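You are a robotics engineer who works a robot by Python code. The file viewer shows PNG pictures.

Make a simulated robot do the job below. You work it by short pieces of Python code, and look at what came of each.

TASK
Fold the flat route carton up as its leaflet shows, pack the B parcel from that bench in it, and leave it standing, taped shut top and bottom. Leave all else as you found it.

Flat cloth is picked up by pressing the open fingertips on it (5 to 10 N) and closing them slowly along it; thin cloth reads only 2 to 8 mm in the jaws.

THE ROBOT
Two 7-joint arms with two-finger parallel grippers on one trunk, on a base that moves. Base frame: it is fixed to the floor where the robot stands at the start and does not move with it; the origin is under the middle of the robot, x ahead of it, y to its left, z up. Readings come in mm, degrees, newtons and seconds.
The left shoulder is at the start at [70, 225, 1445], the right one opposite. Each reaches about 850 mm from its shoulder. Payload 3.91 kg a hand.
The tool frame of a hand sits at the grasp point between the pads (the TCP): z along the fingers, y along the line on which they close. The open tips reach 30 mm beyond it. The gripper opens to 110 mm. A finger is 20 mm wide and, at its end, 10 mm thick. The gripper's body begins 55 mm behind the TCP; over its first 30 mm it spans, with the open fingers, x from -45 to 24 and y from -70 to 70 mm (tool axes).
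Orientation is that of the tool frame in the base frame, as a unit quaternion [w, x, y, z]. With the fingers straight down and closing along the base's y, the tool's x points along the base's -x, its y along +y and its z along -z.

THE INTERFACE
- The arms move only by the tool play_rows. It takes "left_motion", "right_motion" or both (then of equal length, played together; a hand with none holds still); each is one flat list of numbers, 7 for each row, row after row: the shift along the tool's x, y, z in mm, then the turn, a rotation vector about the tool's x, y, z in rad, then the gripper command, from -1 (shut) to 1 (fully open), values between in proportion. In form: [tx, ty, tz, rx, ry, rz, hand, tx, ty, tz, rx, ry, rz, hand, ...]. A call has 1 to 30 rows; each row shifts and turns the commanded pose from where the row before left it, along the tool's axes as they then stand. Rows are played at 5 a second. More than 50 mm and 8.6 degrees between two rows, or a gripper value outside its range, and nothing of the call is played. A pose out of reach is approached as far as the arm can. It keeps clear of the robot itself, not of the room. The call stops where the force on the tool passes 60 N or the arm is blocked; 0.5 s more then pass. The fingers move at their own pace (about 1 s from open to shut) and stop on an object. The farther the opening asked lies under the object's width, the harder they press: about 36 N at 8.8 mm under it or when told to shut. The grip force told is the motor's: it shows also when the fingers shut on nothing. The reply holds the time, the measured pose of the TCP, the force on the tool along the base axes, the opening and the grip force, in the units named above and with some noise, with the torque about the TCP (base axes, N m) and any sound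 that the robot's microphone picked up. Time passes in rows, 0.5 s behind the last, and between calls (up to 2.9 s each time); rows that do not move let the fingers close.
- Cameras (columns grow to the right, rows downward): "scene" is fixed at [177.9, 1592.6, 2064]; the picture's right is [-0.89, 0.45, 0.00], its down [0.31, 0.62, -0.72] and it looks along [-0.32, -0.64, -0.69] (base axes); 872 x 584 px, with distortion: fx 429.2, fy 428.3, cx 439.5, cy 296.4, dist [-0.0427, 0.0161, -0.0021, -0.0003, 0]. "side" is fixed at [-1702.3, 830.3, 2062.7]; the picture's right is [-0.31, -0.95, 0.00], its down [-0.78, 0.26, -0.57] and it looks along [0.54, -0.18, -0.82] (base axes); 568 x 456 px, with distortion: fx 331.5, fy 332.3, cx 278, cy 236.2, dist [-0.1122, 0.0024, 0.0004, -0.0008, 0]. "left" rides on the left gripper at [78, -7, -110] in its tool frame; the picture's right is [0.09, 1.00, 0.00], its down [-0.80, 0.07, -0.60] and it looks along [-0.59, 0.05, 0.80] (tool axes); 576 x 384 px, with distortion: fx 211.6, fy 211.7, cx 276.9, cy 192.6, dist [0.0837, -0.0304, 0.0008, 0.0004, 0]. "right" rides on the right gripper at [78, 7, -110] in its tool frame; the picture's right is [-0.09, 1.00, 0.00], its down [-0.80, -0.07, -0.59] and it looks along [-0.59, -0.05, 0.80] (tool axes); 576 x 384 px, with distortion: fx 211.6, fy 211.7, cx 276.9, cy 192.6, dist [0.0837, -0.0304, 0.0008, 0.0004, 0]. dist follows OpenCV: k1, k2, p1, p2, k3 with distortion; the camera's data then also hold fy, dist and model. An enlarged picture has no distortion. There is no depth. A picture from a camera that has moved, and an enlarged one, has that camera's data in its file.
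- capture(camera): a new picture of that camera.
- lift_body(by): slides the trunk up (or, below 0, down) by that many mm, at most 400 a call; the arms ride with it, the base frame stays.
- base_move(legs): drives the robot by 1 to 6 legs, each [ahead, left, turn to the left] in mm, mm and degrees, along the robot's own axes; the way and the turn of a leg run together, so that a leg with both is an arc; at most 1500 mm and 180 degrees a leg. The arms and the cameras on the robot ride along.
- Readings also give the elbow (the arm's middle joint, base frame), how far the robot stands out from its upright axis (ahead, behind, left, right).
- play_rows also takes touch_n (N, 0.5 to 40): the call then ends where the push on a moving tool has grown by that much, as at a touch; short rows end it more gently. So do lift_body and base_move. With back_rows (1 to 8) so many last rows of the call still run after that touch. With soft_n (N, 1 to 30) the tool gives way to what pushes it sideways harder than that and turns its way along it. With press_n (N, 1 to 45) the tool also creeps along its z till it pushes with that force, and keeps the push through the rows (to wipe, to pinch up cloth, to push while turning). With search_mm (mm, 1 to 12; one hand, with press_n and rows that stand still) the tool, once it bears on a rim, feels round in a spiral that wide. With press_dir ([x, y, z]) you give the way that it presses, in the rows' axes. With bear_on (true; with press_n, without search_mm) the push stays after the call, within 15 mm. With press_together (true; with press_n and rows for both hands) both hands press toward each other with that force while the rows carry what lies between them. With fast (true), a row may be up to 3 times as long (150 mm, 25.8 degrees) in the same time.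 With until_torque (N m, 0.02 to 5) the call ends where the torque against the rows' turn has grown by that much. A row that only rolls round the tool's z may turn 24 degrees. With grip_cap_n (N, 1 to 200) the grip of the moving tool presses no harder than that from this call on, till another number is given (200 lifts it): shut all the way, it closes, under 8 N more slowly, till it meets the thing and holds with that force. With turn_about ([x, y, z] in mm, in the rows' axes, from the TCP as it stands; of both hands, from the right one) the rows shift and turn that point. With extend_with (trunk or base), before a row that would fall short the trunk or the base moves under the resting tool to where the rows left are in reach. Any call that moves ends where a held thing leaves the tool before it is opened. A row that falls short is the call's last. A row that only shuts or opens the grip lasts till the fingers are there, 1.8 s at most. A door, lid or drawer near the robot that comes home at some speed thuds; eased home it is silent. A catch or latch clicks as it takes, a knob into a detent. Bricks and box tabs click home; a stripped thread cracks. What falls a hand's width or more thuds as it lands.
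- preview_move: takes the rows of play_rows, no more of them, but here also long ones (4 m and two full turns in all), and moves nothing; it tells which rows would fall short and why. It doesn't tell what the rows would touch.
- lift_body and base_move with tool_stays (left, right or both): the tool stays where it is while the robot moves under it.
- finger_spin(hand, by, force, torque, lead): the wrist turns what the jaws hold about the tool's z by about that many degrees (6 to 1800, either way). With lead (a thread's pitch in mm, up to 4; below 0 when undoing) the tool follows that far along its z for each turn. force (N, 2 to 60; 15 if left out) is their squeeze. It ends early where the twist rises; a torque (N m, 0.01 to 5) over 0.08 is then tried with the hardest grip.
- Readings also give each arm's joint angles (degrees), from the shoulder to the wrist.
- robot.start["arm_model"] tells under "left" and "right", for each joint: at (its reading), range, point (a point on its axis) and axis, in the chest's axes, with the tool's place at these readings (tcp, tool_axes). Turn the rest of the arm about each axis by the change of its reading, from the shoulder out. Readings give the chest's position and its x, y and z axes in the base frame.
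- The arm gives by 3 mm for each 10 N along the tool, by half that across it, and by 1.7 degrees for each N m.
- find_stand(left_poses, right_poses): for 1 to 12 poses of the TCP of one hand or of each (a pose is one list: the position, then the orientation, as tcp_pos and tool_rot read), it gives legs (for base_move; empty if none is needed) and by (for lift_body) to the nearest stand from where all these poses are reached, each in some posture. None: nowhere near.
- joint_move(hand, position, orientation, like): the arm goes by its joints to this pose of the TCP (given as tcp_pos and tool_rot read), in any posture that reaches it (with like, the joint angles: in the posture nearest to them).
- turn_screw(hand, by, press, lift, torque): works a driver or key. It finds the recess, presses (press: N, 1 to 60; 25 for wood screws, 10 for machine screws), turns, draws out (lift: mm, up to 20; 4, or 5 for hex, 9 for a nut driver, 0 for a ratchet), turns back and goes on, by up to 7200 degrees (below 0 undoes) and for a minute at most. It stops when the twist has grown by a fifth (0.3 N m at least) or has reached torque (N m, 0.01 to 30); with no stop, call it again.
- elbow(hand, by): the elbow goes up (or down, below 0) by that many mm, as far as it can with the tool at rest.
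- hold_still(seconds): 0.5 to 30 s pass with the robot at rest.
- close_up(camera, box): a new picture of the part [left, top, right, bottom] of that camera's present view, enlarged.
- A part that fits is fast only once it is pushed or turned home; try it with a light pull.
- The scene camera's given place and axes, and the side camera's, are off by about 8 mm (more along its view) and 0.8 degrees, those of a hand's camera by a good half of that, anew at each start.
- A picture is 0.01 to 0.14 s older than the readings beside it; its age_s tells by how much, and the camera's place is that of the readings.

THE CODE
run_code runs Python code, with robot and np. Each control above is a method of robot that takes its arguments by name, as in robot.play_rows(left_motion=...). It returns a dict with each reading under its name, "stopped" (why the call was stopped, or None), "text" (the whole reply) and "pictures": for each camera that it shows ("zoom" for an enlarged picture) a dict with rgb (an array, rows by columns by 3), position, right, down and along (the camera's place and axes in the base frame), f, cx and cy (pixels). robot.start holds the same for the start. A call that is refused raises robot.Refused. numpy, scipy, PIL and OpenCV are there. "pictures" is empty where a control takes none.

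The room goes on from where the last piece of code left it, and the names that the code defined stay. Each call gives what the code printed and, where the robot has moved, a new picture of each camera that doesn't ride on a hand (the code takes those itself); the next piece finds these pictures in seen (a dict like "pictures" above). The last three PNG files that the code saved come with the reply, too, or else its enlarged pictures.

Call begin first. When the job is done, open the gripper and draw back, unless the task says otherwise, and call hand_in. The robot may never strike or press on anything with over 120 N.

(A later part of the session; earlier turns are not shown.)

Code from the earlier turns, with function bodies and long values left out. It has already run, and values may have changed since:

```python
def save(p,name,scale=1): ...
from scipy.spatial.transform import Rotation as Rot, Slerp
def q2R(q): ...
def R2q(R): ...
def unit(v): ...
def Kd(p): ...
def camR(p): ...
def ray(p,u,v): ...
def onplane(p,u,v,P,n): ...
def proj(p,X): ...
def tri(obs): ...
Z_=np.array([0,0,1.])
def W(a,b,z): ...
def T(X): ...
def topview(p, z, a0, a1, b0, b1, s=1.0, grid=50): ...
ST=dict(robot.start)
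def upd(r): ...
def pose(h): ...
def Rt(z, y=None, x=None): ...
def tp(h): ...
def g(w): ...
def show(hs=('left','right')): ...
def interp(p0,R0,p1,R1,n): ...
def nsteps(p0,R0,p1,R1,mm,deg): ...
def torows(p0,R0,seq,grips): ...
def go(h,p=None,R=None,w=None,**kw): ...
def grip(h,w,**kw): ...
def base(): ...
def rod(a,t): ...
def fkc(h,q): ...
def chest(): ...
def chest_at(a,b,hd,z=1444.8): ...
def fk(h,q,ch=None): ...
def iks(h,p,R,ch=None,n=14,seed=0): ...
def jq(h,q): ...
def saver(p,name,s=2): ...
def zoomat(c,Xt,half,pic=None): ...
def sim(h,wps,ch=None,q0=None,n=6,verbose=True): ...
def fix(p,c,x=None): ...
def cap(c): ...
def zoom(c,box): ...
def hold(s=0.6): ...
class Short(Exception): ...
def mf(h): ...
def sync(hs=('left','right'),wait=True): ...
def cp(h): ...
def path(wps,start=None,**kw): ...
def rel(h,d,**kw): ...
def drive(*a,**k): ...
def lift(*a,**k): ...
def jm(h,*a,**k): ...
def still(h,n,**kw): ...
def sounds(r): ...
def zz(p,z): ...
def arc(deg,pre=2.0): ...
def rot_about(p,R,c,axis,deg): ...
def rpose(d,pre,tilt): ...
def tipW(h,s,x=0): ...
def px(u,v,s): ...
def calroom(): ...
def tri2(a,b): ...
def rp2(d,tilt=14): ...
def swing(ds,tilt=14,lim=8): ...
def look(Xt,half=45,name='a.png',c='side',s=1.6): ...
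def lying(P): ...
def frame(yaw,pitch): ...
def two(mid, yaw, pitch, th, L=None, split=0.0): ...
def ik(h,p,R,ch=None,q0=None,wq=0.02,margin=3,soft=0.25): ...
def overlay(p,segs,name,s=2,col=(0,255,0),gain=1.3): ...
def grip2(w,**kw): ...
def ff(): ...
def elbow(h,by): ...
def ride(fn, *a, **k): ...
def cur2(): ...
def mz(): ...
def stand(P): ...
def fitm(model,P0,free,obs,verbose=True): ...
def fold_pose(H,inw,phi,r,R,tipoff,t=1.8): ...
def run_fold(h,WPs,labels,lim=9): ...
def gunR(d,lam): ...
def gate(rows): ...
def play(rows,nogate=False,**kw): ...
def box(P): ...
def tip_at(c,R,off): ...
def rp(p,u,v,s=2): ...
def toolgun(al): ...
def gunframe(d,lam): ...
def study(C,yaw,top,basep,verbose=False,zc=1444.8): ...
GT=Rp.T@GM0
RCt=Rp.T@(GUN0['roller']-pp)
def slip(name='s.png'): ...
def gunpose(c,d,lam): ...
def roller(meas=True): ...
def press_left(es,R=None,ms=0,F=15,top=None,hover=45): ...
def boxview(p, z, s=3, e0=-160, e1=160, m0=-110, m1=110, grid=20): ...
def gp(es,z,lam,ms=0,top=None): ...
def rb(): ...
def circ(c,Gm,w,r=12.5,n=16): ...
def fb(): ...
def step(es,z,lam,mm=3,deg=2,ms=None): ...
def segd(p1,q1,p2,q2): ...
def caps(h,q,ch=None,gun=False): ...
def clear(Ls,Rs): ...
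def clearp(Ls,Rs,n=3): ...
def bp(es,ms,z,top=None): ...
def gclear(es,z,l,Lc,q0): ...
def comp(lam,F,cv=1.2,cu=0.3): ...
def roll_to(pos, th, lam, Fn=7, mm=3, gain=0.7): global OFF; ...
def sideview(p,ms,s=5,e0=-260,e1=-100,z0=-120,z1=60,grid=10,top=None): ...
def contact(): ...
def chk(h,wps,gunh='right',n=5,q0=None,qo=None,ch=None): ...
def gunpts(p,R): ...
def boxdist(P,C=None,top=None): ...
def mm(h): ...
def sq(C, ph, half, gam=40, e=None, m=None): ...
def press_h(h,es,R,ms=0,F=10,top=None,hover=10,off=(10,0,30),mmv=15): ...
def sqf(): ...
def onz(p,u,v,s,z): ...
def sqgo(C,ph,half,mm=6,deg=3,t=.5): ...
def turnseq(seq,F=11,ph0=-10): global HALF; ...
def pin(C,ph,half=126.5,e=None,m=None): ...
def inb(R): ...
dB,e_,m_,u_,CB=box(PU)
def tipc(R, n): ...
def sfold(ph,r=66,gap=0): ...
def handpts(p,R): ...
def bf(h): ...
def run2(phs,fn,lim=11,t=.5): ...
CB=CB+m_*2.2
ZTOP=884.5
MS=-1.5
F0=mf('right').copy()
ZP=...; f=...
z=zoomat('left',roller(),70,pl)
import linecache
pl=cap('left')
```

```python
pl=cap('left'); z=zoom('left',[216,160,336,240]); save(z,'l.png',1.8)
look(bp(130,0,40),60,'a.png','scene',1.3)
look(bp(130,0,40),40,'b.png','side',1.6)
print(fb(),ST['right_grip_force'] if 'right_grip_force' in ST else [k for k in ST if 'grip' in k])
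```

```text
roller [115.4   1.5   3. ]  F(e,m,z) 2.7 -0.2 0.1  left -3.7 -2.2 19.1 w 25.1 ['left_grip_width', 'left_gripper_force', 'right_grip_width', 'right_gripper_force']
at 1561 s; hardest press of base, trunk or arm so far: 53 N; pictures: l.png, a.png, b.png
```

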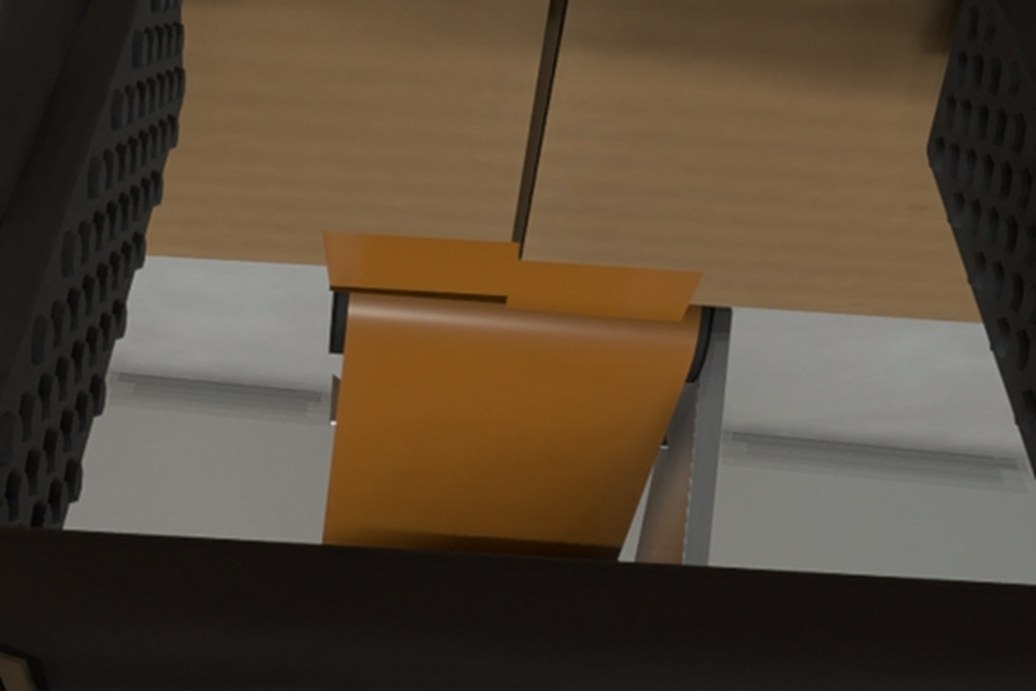

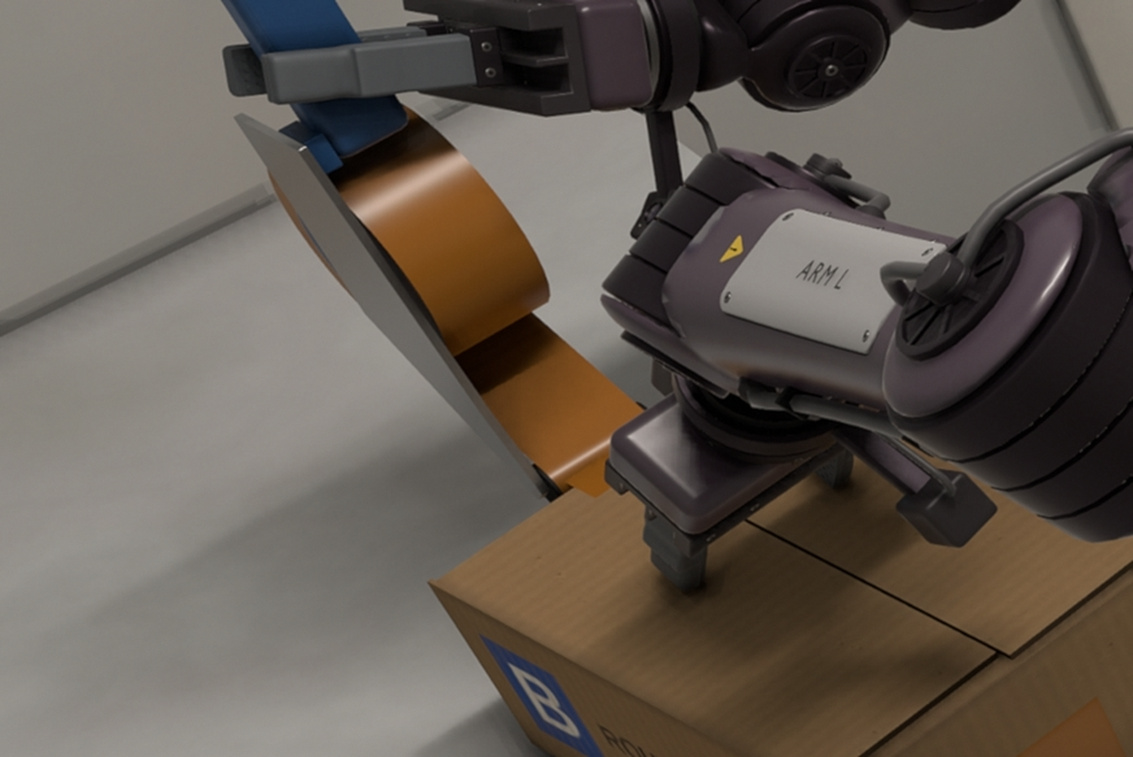

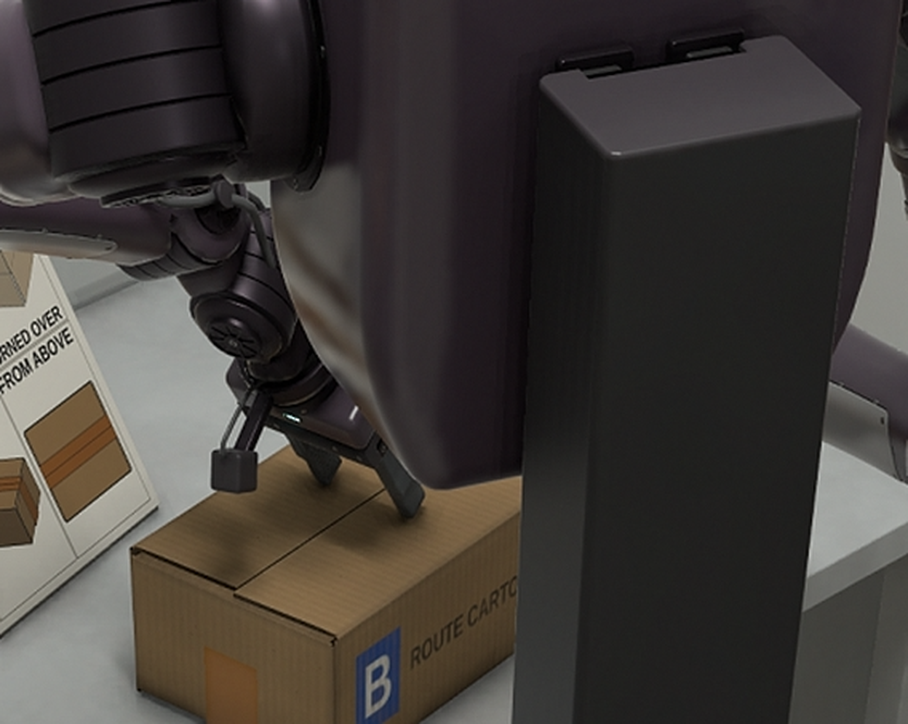

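```python
for a in [(118,6,-17),(125,6.5,-18),(132,7,-19),(139,7,-20)]:
    step(*a,mm=2.5)
slip('s.png')
z=zoom('left',[216,160,336,240]); save(z,'l.png',1.8)
```

```text
(118, 6, -17) roller [123.3   1.    4.4]  F(e,m,z) 2.7 -0.0 0.3  left -3.6 -2.6 19.2 w 24.2
(125, 6.5, -18) roller [128.4   0.6   7.2]  F(e,m,z) 3.4 -0.1 1.4  left -3.7 -2.3 19.7 w 23.2
  >> heard: rip
(132, 7, -19) roller [135.9   1.8   7.1]  F(e,m,z) 2.5 0.2 1.2  left -3.6 -2.3 19.1 w 22.2
(139, 7, -20) roller [138.8   0.8   6.3]  F(e,m,z) 0.1 -0.2 0.2  left -3.2 -2.2 18.5 w 21.9
at 1568 s; hardest press of base, trunk or arm so far: 53 N; pictures: scene, side, s.png, l.png
```

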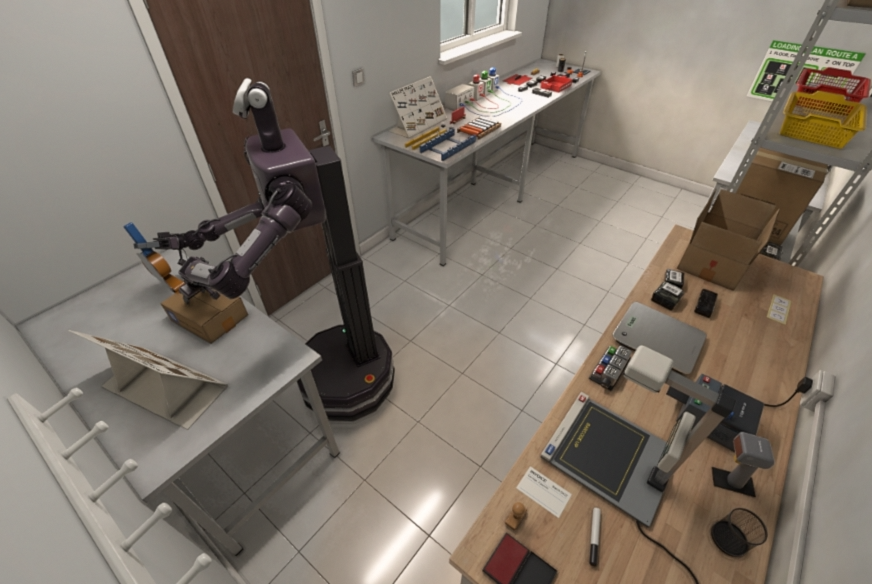

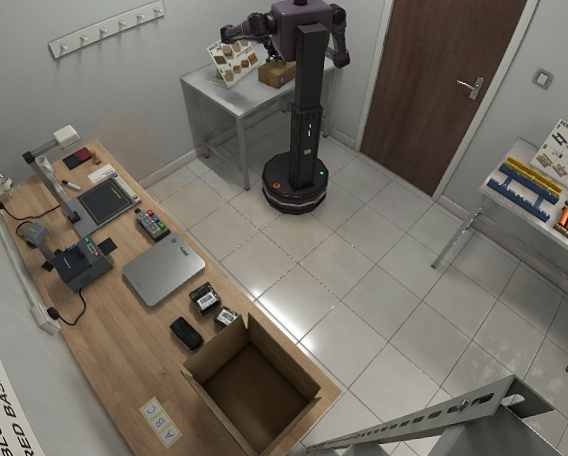

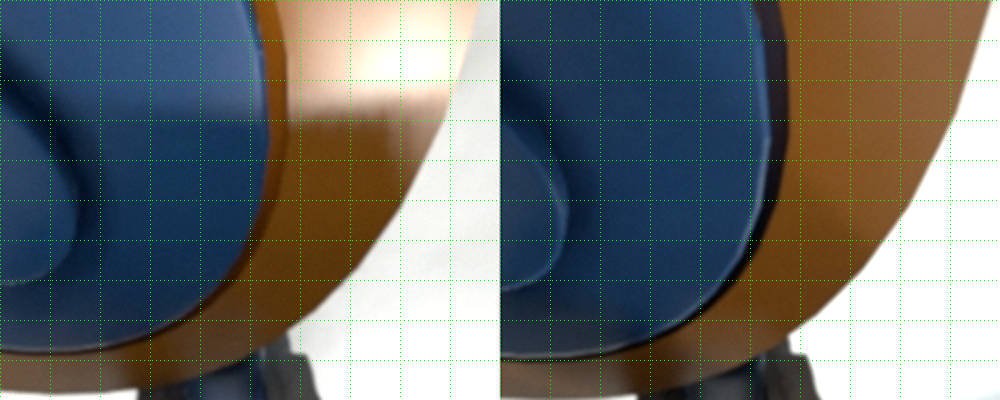

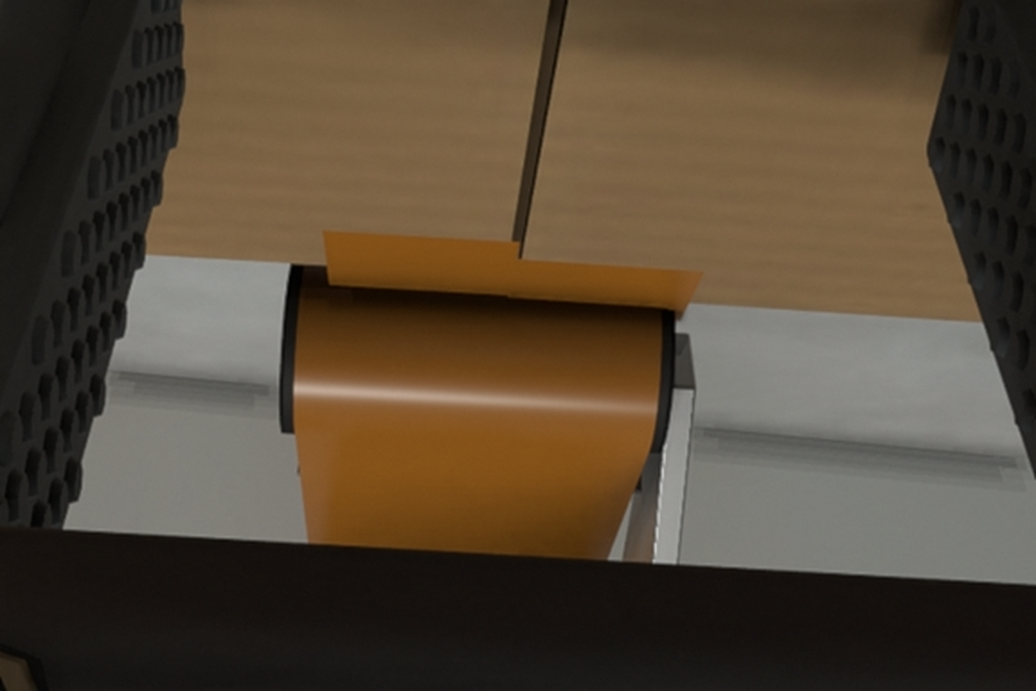

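```python
hold(.5)
p,R=tp('right'); Gm=R@GT; c=p+R@RCt
print('w axis in e,m,z',Gm[:,2]@np.array([e_,m_,Z_]).T, 'u',Gm[:,0]@np.array([e_,m_,Z_]).T)
def circ(c,Gm,w,r=12,n=16):
    P=[c+Gm@np.array([r*np.cos(t),r*np.sin(t),w]) for t in np.linspace(0,2*np.pi,n+1)]
    return [(P[i],P[i+1]) for i in range(n)]
segs=circ(c,Gm,25)+circ(c,Gm,-25)+[(bp(130,-100,0),bp(130,100,0)),(bp(60,MS,0),bp(130,MS,0)),(bp(110,-25+MS,0),bp(110,25+MS,0))]
z=zoom('left',[216,160,336,240]); overlay(z,segs,'l.png',s=1.8 if False else 2)
zs=look(bp(130,0,40),45,'a.png','scene',1.3); overlay(zs,segs,'a.png',s=1,gain=1.2)
print(fb())
import re
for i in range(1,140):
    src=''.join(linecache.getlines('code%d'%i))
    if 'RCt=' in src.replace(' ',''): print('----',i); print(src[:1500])
```

```text
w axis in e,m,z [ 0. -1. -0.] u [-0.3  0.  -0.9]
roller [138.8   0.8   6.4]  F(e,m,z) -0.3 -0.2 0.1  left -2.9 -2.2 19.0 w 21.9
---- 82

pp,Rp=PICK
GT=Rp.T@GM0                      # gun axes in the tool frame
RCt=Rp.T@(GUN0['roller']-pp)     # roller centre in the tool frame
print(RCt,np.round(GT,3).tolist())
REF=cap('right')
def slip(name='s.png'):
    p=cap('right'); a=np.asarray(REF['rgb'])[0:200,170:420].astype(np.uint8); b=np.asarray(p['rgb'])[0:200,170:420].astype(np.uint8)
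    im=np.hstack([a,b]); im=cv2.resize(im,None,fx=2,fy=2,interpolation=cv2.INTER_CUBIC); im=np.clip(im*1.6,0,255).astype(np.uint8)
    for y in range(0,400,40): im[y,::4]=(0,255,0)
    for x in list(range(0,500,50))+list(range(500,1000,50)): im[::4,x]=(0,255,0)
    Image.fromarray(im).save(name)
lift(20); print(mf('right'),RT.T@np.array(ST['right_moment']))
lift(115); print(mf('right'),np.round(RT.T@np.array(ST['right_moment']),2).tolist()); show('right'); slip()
at 1569 s; hardest press of base, trunk or arm so far: 53 N; pictures: scene, side, l.png, a.png
```

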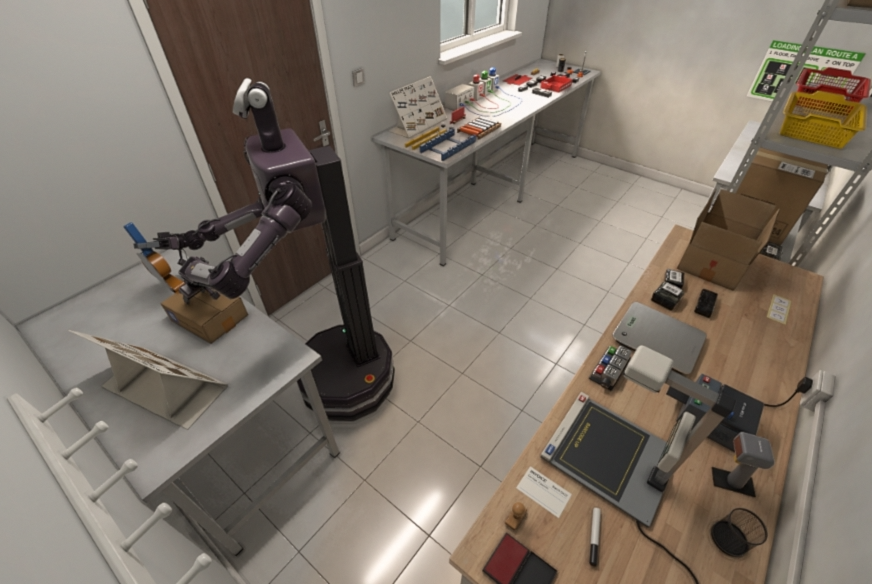

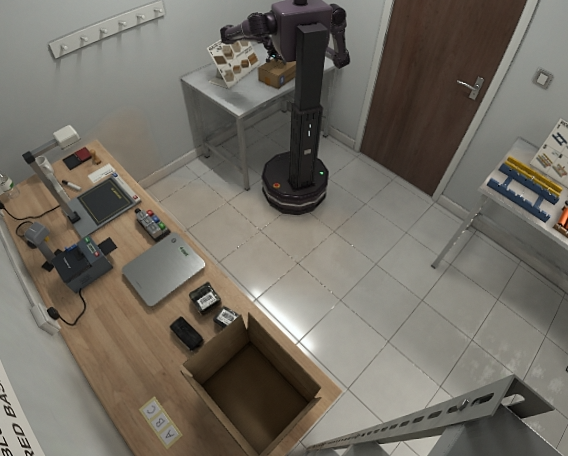

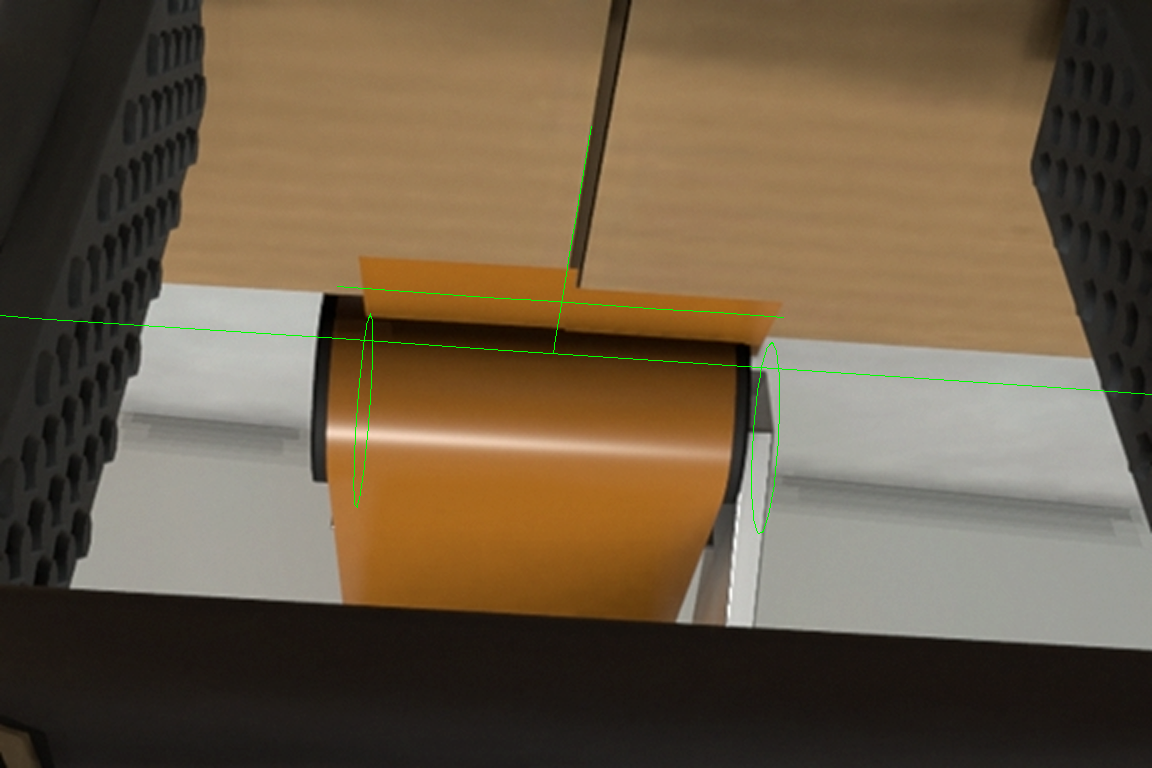

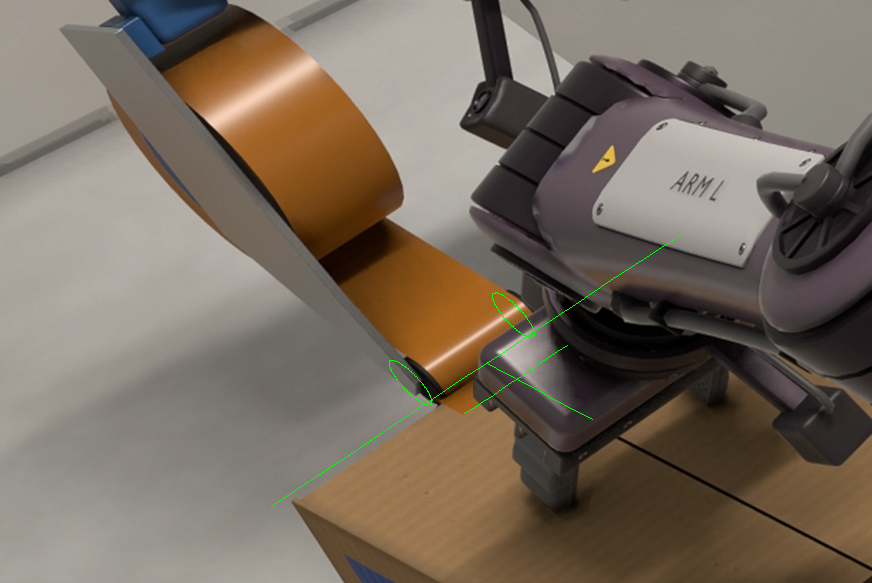

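```python
ks=sorted([int(k[4:]) for k in linecache.cache if re.fullmatch(r'code\d+',k)]); print(ks[-14:])
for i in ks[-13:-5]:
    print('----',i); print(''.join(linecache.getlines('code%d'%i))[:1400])
def wire(L=260,Wd=180,H=104.5,sk=0):
    C=lambda i,j,z: bp(i*L/2+sk*j,j*Wd/2+MS,z)
    s=[]
    for z in (0,-H):
        q=[C(-1,-1,z),C(1,-1,z),C(1,1,z),C(-1,1,z)]; s+=[(q[k],q[(k+1)%4]) for k in range(4)]
    for i in(-1,1):
        for j in(-1,1): s.append((C(i,j,0),C(i,j,-H)))
    return s
zs=look(bp(0,0,-50),60,'a.png','scene',1.3); overlay(zs,wire(),'a.png',s=1.0 if False else 1,gain=1.3)
zs2=look(bp(-60,0,-50),25,'b.png','side',1.3); overlay(zs2,wire(),'b.png',s=2,gain=1.3)
```

```text
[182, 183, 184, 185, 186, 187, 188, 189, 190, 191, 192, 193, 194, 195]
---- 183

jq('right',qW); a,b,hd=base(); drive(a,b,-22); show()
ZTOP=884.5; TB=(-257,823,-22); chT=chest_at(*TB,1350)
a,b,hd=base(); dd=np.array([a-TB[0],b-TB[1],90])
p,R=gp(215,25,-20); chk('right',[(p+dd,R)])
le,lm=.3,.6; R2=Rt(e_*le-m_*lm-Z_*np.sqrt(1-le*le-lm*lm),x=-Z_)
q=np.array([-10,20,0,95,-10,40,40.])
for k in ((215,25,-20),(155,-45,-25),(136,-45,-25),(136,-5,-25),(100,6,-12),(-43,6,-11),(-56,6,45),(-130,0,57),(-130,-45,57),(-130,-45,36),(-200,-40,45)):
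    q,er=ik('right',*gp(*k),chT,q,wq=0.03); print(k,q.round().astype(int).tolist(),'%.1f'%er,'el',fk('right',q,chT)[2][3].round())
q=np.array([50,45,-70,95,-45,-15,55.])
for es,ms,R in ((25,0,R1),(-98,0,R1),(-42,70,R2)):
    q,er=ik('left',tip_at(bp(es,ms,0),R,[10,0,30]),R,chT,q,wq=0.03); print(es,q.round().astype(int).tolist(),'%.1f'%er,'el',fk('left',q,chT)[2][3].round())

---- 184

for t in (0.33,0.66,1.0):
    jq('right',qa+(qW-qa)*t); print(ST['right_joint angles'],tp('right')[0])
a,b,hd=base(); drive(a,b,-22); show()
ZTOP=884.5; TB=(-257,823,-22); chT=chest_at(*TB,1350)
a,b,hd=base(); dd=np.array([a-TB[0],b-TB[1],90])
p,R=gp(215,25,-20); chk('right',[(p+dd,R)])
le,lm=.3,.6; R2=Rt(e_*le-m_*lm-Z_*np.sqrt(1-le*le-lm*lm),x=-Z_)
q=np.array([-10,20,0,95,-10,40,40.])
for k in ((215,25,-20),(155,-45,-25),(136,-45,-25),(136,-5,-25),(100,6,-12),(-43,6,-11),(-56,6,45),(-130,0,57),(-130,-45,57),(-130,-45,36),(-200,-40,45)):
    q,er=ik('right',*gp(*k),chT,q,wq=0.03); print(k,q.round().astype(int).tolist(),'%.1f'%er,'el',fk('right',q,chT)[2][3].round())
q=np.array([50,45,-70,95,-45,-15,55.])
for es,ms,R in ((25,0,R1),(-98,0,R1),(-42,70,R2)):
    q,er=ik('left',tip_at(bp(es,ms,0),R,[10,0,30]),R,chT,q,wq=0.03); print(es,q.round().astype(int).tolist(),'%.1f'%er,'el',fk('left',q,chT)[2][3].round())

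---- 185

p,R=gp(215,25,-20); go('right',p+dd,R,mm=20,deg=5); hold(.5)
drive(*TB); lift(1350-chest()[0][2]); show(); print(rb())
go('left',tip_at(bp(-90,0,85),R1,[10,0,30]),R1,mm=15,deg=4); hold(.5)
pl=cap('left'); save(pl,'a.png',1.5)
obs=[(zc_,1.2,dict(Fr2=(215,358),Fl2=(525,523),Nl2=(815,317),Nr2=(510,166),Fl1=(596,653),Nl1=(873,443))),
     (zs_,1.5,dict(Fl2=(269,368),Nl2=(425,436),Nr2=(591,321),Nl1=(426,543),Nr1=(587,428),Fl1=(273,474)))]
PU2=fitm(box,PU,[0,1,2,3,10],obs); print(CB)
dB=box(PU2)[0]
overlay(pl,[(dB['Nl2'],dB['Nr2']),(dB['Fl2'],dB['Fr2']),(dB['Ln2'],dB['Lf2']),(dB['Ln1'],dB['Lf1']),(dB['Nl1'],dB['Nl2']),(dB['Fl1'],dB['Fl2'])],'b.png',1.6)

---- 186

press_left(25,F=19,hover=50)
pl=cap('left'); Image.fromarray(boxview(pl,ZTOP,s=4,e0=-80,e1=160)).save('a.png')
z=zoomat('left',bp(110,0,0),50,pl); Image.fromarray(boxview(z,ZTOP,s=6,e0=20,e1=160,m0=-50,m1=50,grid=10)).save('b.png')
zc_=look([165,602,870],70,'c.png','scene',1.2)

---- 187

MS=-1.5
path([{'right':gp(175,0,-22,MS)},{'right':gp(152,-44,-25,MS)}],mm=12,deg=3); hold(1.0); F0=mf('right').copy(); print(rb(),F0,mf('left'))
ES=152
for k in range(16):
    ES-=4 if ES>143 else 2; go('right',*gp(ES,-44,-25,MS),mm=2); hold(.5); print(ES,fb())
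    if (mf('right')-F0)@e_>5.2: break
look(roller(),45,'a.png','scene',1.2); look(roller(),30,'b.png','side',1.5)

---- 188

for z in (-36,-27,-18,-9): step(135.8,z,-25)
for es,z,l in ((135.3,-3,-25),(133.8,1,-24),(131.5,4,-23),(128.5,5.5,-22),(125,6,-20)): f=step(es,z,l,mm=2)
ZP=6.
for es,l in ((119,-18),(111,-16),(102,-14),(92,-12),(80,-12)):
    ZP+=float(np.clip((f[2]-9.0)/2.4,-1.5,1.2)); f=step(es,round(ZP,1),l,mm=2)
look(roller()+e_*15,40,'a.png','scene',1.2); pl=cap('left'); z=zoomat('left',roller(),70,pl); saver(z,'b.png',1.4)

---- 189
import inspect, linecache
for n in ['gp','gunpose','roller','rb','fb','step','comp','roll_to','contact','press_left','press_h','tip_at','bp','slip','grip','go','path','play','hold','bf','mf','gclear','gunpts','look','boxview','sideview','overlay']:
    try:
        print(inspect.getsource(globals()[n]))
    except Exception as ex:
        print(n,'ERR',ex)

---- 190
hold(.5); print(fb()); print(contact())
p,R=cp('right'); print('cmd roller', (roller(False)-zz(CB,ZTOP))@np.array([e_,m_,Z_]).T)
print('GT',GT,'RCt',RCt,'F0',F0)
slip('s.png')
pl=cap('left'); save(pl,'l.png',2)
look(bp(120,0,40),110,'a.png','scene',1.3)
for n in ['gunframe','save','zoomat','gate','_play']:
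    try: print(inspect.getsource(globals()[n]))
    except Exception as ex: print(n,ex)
at 1569 s; hardest press of base, trunk or arm so far: 53 N; pictures: a.png, b.png
```

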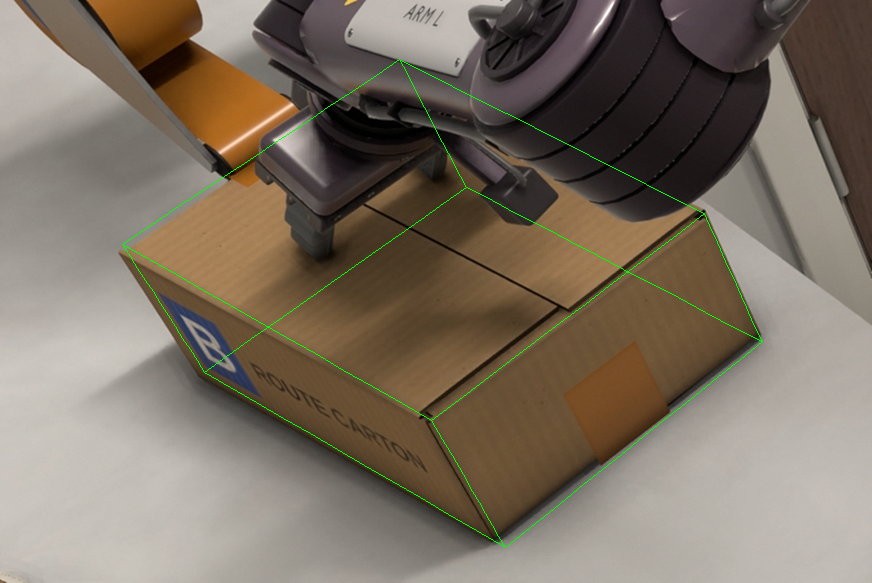

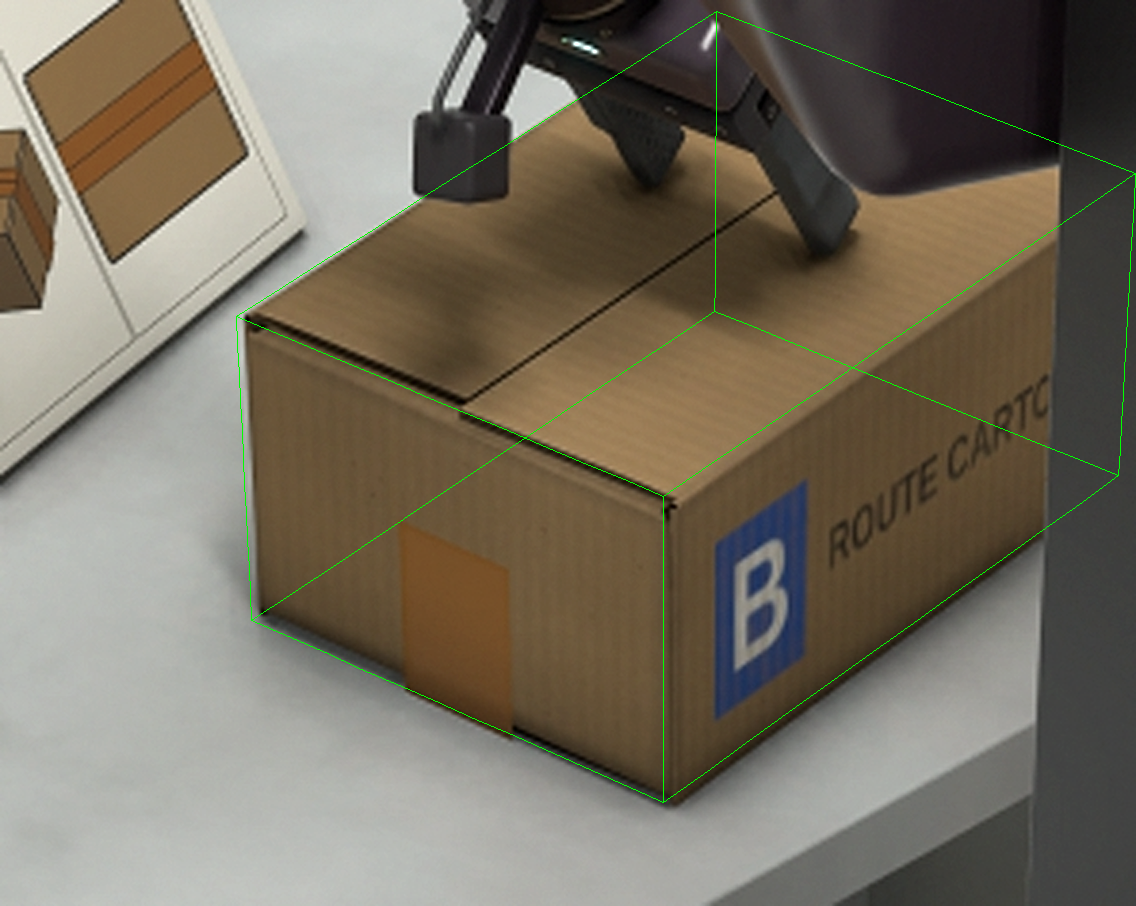

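```python
GT_old,RCt_old=GT.copy(),RCt.copy()
dR=Rot.from_rotvec([0,0.0165,0]).as_matrix(); GT=dR@GT; RCt=dR@RCt; print(rb())
for a in [(139,10,-19),(135,14.5,-18),(128,16,-17),(121,16,-15)]: step(*a,mm=2.5)
for z in (12,9,7): f=step(120,z,-14,mm=2)
z=zoom('left',[216,160,336,240]); save(z,'l.png',1.8)
```

```text
[138.8  -2.4   6.4]
(139, 10, -19) roller [139.4   0.5   9.8]  F(e,m,z) -0.1 -0.2 0.0  left -3.1 -2.4 19.1 w 21.9
(135, 14.5, -18) roller [135.1   0.7  14.4]  F(e,m,z) 0.1 -0.2 -0.3  left -2.7 -2.7 18.7 w 21.9
(128, 16, -17) roller [127.8   1.8  15.7]  F(e,m,z) 0.1 -0.2 0.1  left -3.1 -2.7 19.6 w 21.9
(121, 16, -15) roller [120.8   0.4  14.5]  F(e,m,z) 0.3 0.3 -0.2  left -3.1 -2.3 18.6 w 21.9
(120, 12, -14) roller [119.1   1.6  13.6]  F(e,m,z) 0.4 -0.0 1.9  left -2.6 -2.6 18.7 w 21.9
(120, 9, -14) roller [118.8   1.7  12.7]  F(e,m,z) 0.3 0.2 7.3  left -2.2 -2.0 18.7 w 21.9
(120, 7, -14) roller [117.2   1.5  13.3]  F(e,m,z) 1.5 0.1 10.8  left -2.3 -1.5 18.3 w 21.9
at 1579 s; hardest press of base, trunk or arm so far: 53 N; pictures: scene, side, l.png
```

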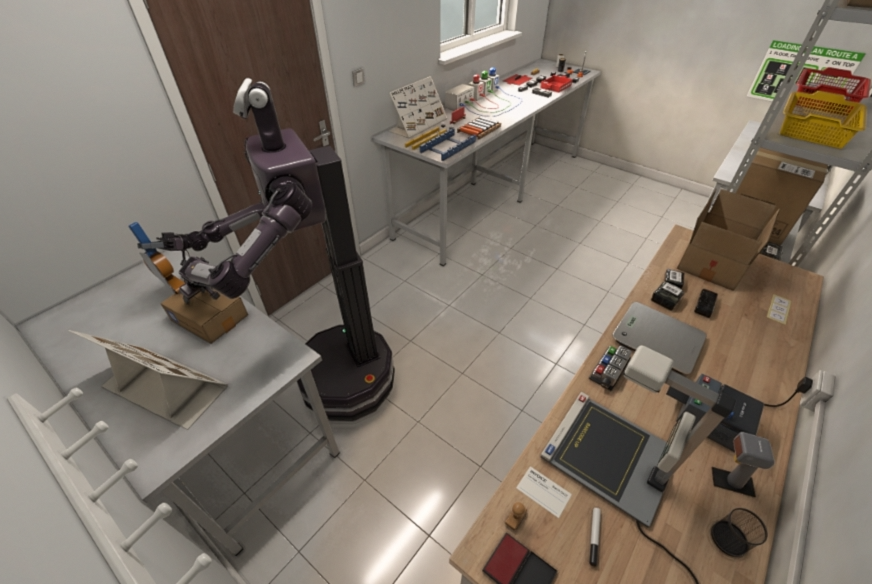

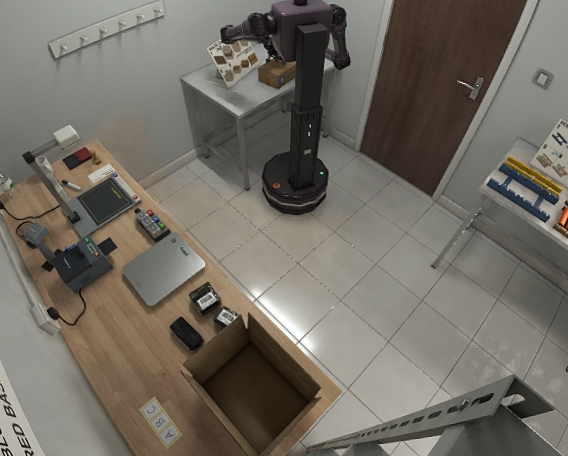

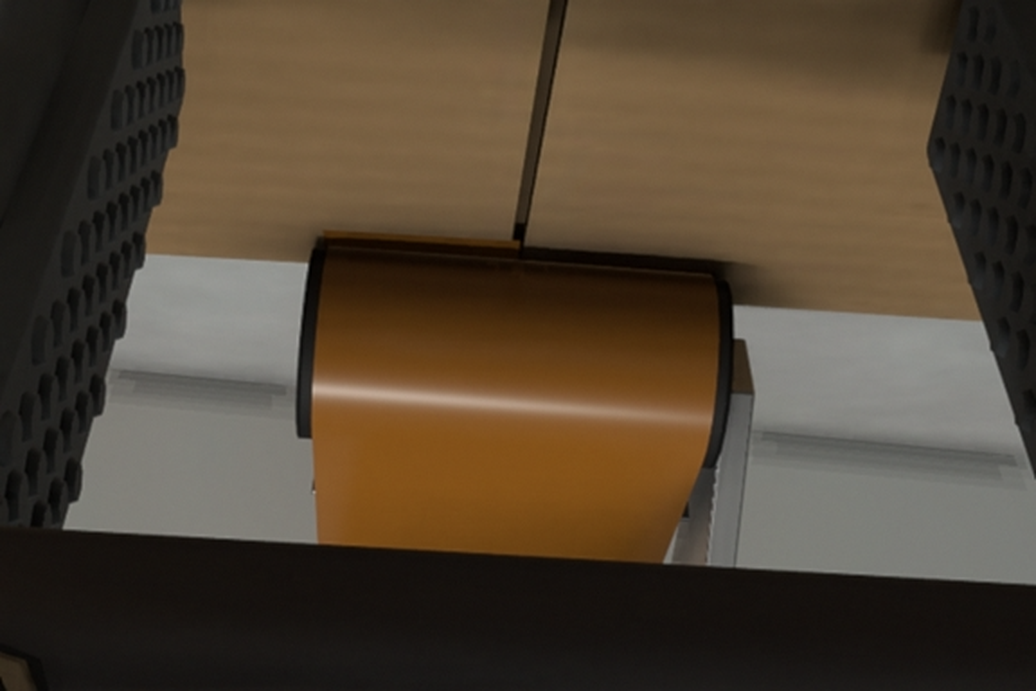

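```python
def rollon(lst,Ft=9.5,mm=2.5):
    global ZP,f
    for es,l in lst:
        ZP+=float(np.clip((f[2]-Ft)/2.2,-1.5,1.2)); f=step(es,round(ZP,1),l,mm=mm)
        if abs(f[0])>6.5 or ST['right_grip_width']>22.7: raise Short('drag')
ZP=7.
rollon([(112,-13),(103,-12),(94,-12),(85,-12),(76,-12)])
z=zoom('left',[196,140,356,246]); save(z,'l.png',1.8)
look(roller()+e_*15,40,'a.png','scene',1.2)
```

```text
(112, 7.6, -13) roller [110.7   1.5  14.1]  F(e,m,z) 0.9 -0.3 8.9  left -2.3 -1.5 17.9 w 21.9
  >> heard: rip
(103, 7.4, -12) roller [100.4   1.7  13.2]  F(e,m,z) 1.2 -0.1 9.9  left -2.0 -1.8 18.1 w 21.9
(94, 7.5, -12) roller [91.6  1.8 13.4]  F(e,m,z) 0.8 0.1 8.1  left -2.7 -2.3 17.8 w 21.9
  >> heard: rip
(85, 6.9, -12) roller [81.1  1.3 11.9]  F(e,m,z) 1.3 -0.4 8.7  left -2.3 -2.0 18.0 w 21.9
(76, 6.5, -12) roller [73.7  1.9 12.3]  F(e,m,z) 1.5 -0.2 12.2  left -2.1 -1.6 18.0 w 21.9
at 1588 s; hardest press of base, trunk or arm so far: 53 N; pictures: scene, side, l.png, a.png
```

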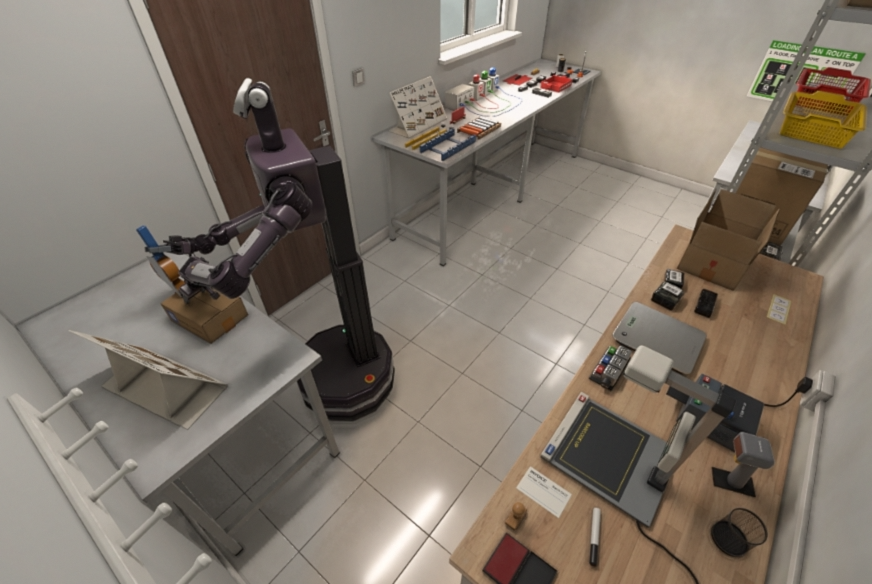

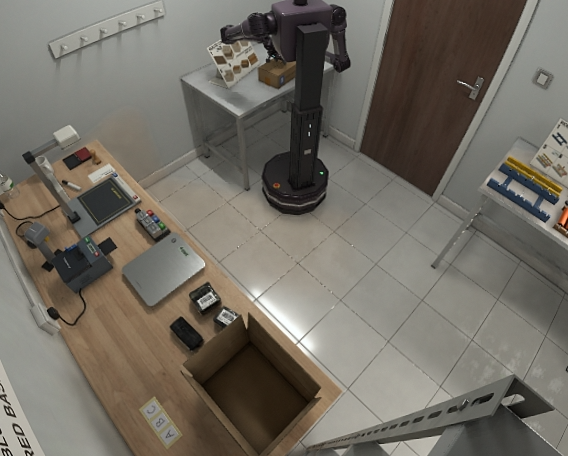

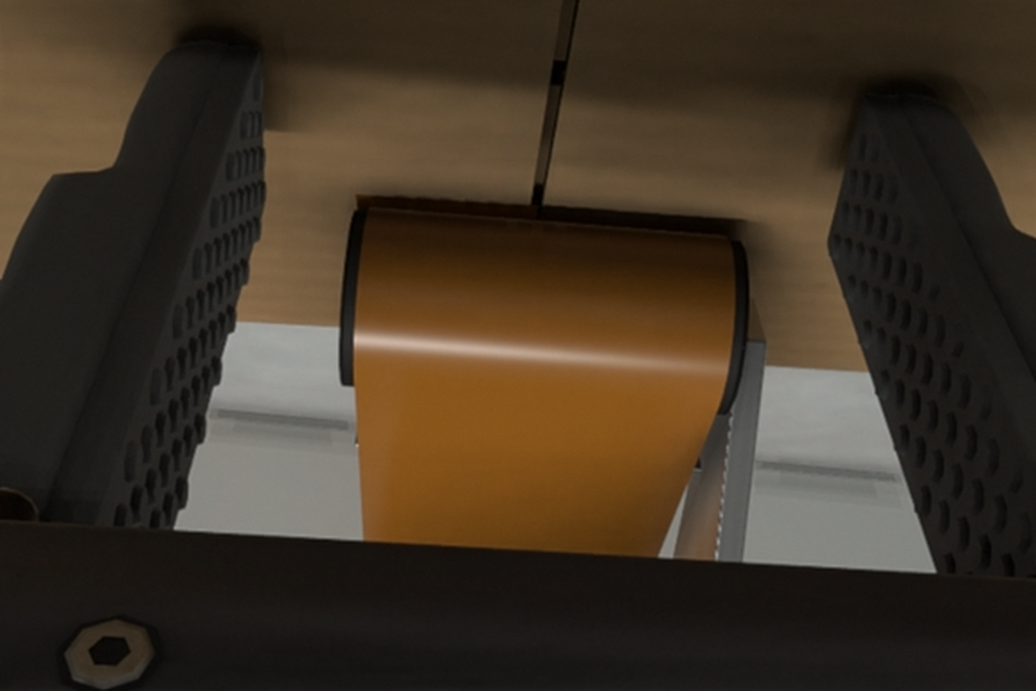

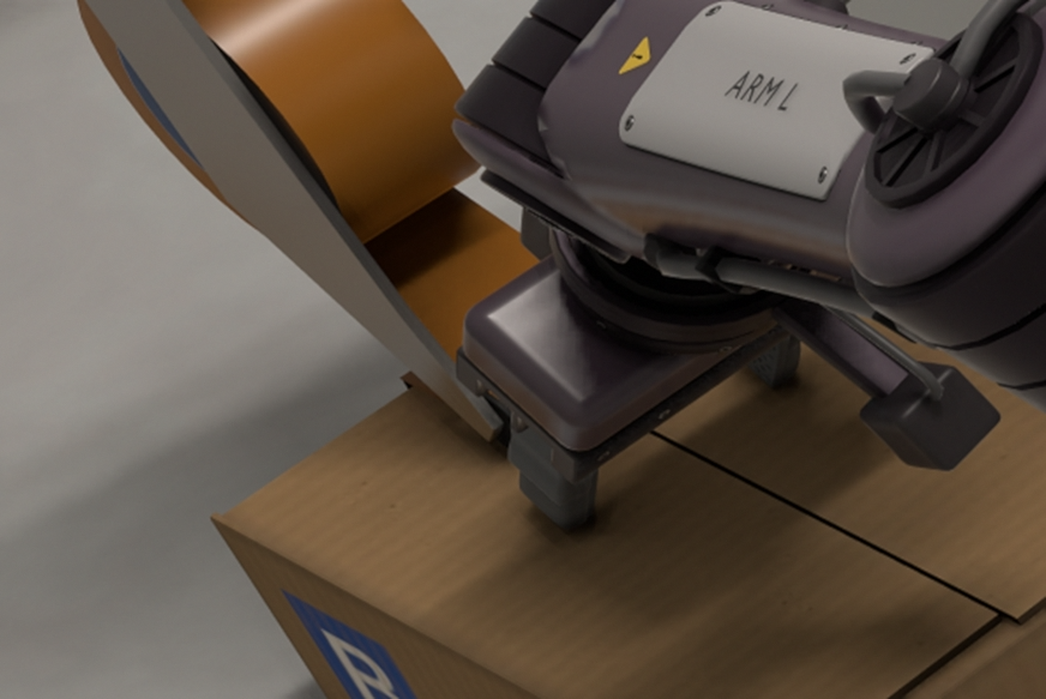

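```python
rel('left',[0,0,9],mm=3); hold(.5); print(fb())
rel('left',[0,0,12]); hold(.5); print(fb())
press_left(-98,F=13,hover=14); print(fb())
rollon([(62,-11),(47,-11),(32,-11),(17,-11),(2,-11),(-13,-11),(-28,-11),(-43,-11)],mm=3)
look(roller()+e_*70,45,'b.png','scene',1.2)
pl=cap('left'); z=zoomat('left',roller(),70,pl); saver(z,'a.png',1.6)
```

```text
roller [73.7  2.  12.6]  F(e,m,z) 1.0 -0.8 11.4  left 0.7 0.1 1.8 w 21.9
roller [73.6  2.  12.6]  F(e,m,z) 1.3 -0.0 11.4  left -0.1 -0.3 0.2 w 21.9
left tip [153.8 701.7 883.1] F [-0.4  3.6 14.3] M [-0.02, 0.01, -0.03]
roller [71.9  3.  13.3]  F(e,m,z) 0.6 -0.4 11.2  left -3.6 0.2 14.3 w 21.9
  >> heard: rip
(62, 7.7, -11) roller [60.2  3.  13.3]  F(e,m,z) 1.0 0.1 9.3  left -3.4 -0.1 13.6 w 21.9
  >> heard: rip
(47, 7.6, -11) roller [46.1  3.6 14.2]  F(e,m,z) 1.1 -0.4 9.1  left -3.5 0.4 14.1 w 21.9
(32, 7.4, -11) roller [29.7  1.3 13.2]  F(e,m,z) 1.2 -0.1 10.5  left -3.3 0.3 13.8 w 21.9
  >> heard: rip
(17, 7.9, -11) roller [13.   2.3 13.3]  F(e,m,z) 1.3 -0.3 9.5  left -3.7 -0.3 13.9 w 21.9
  >> heard: rip
(2, 7.9, -11) roller [-0.7  2.1 13.6]  F(e,m,z) 1.0 -0.0 9.1  left -3.3 -0.2 14.2 w 21.9
  >> heard: rip
(-13, 7.7, -11) roller [-16.4   3.1  13.3]  F(e,m,z) 1.6 -0.1 12.0  left -3.2 -0.1 14.0 w 21.9
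(-28, 8.8, -11) roller [-31.8   3.9  13.3]  F(e,m,z) 1.1 -0.3 10.4  left -3.2 0.2 13.7 w 21.9
  >> heard: rip
(-43, 9.2, -11) roller [-45.3   1.8  13. ]  F(e,m,z) 0.7 0.1 7.9  left -3.1 -0.3 13.9 w 21.9
at 1614 s; hardest press of base, trunk or arm so far: 53 N; pictures: scene, side, b.png, a.png
```

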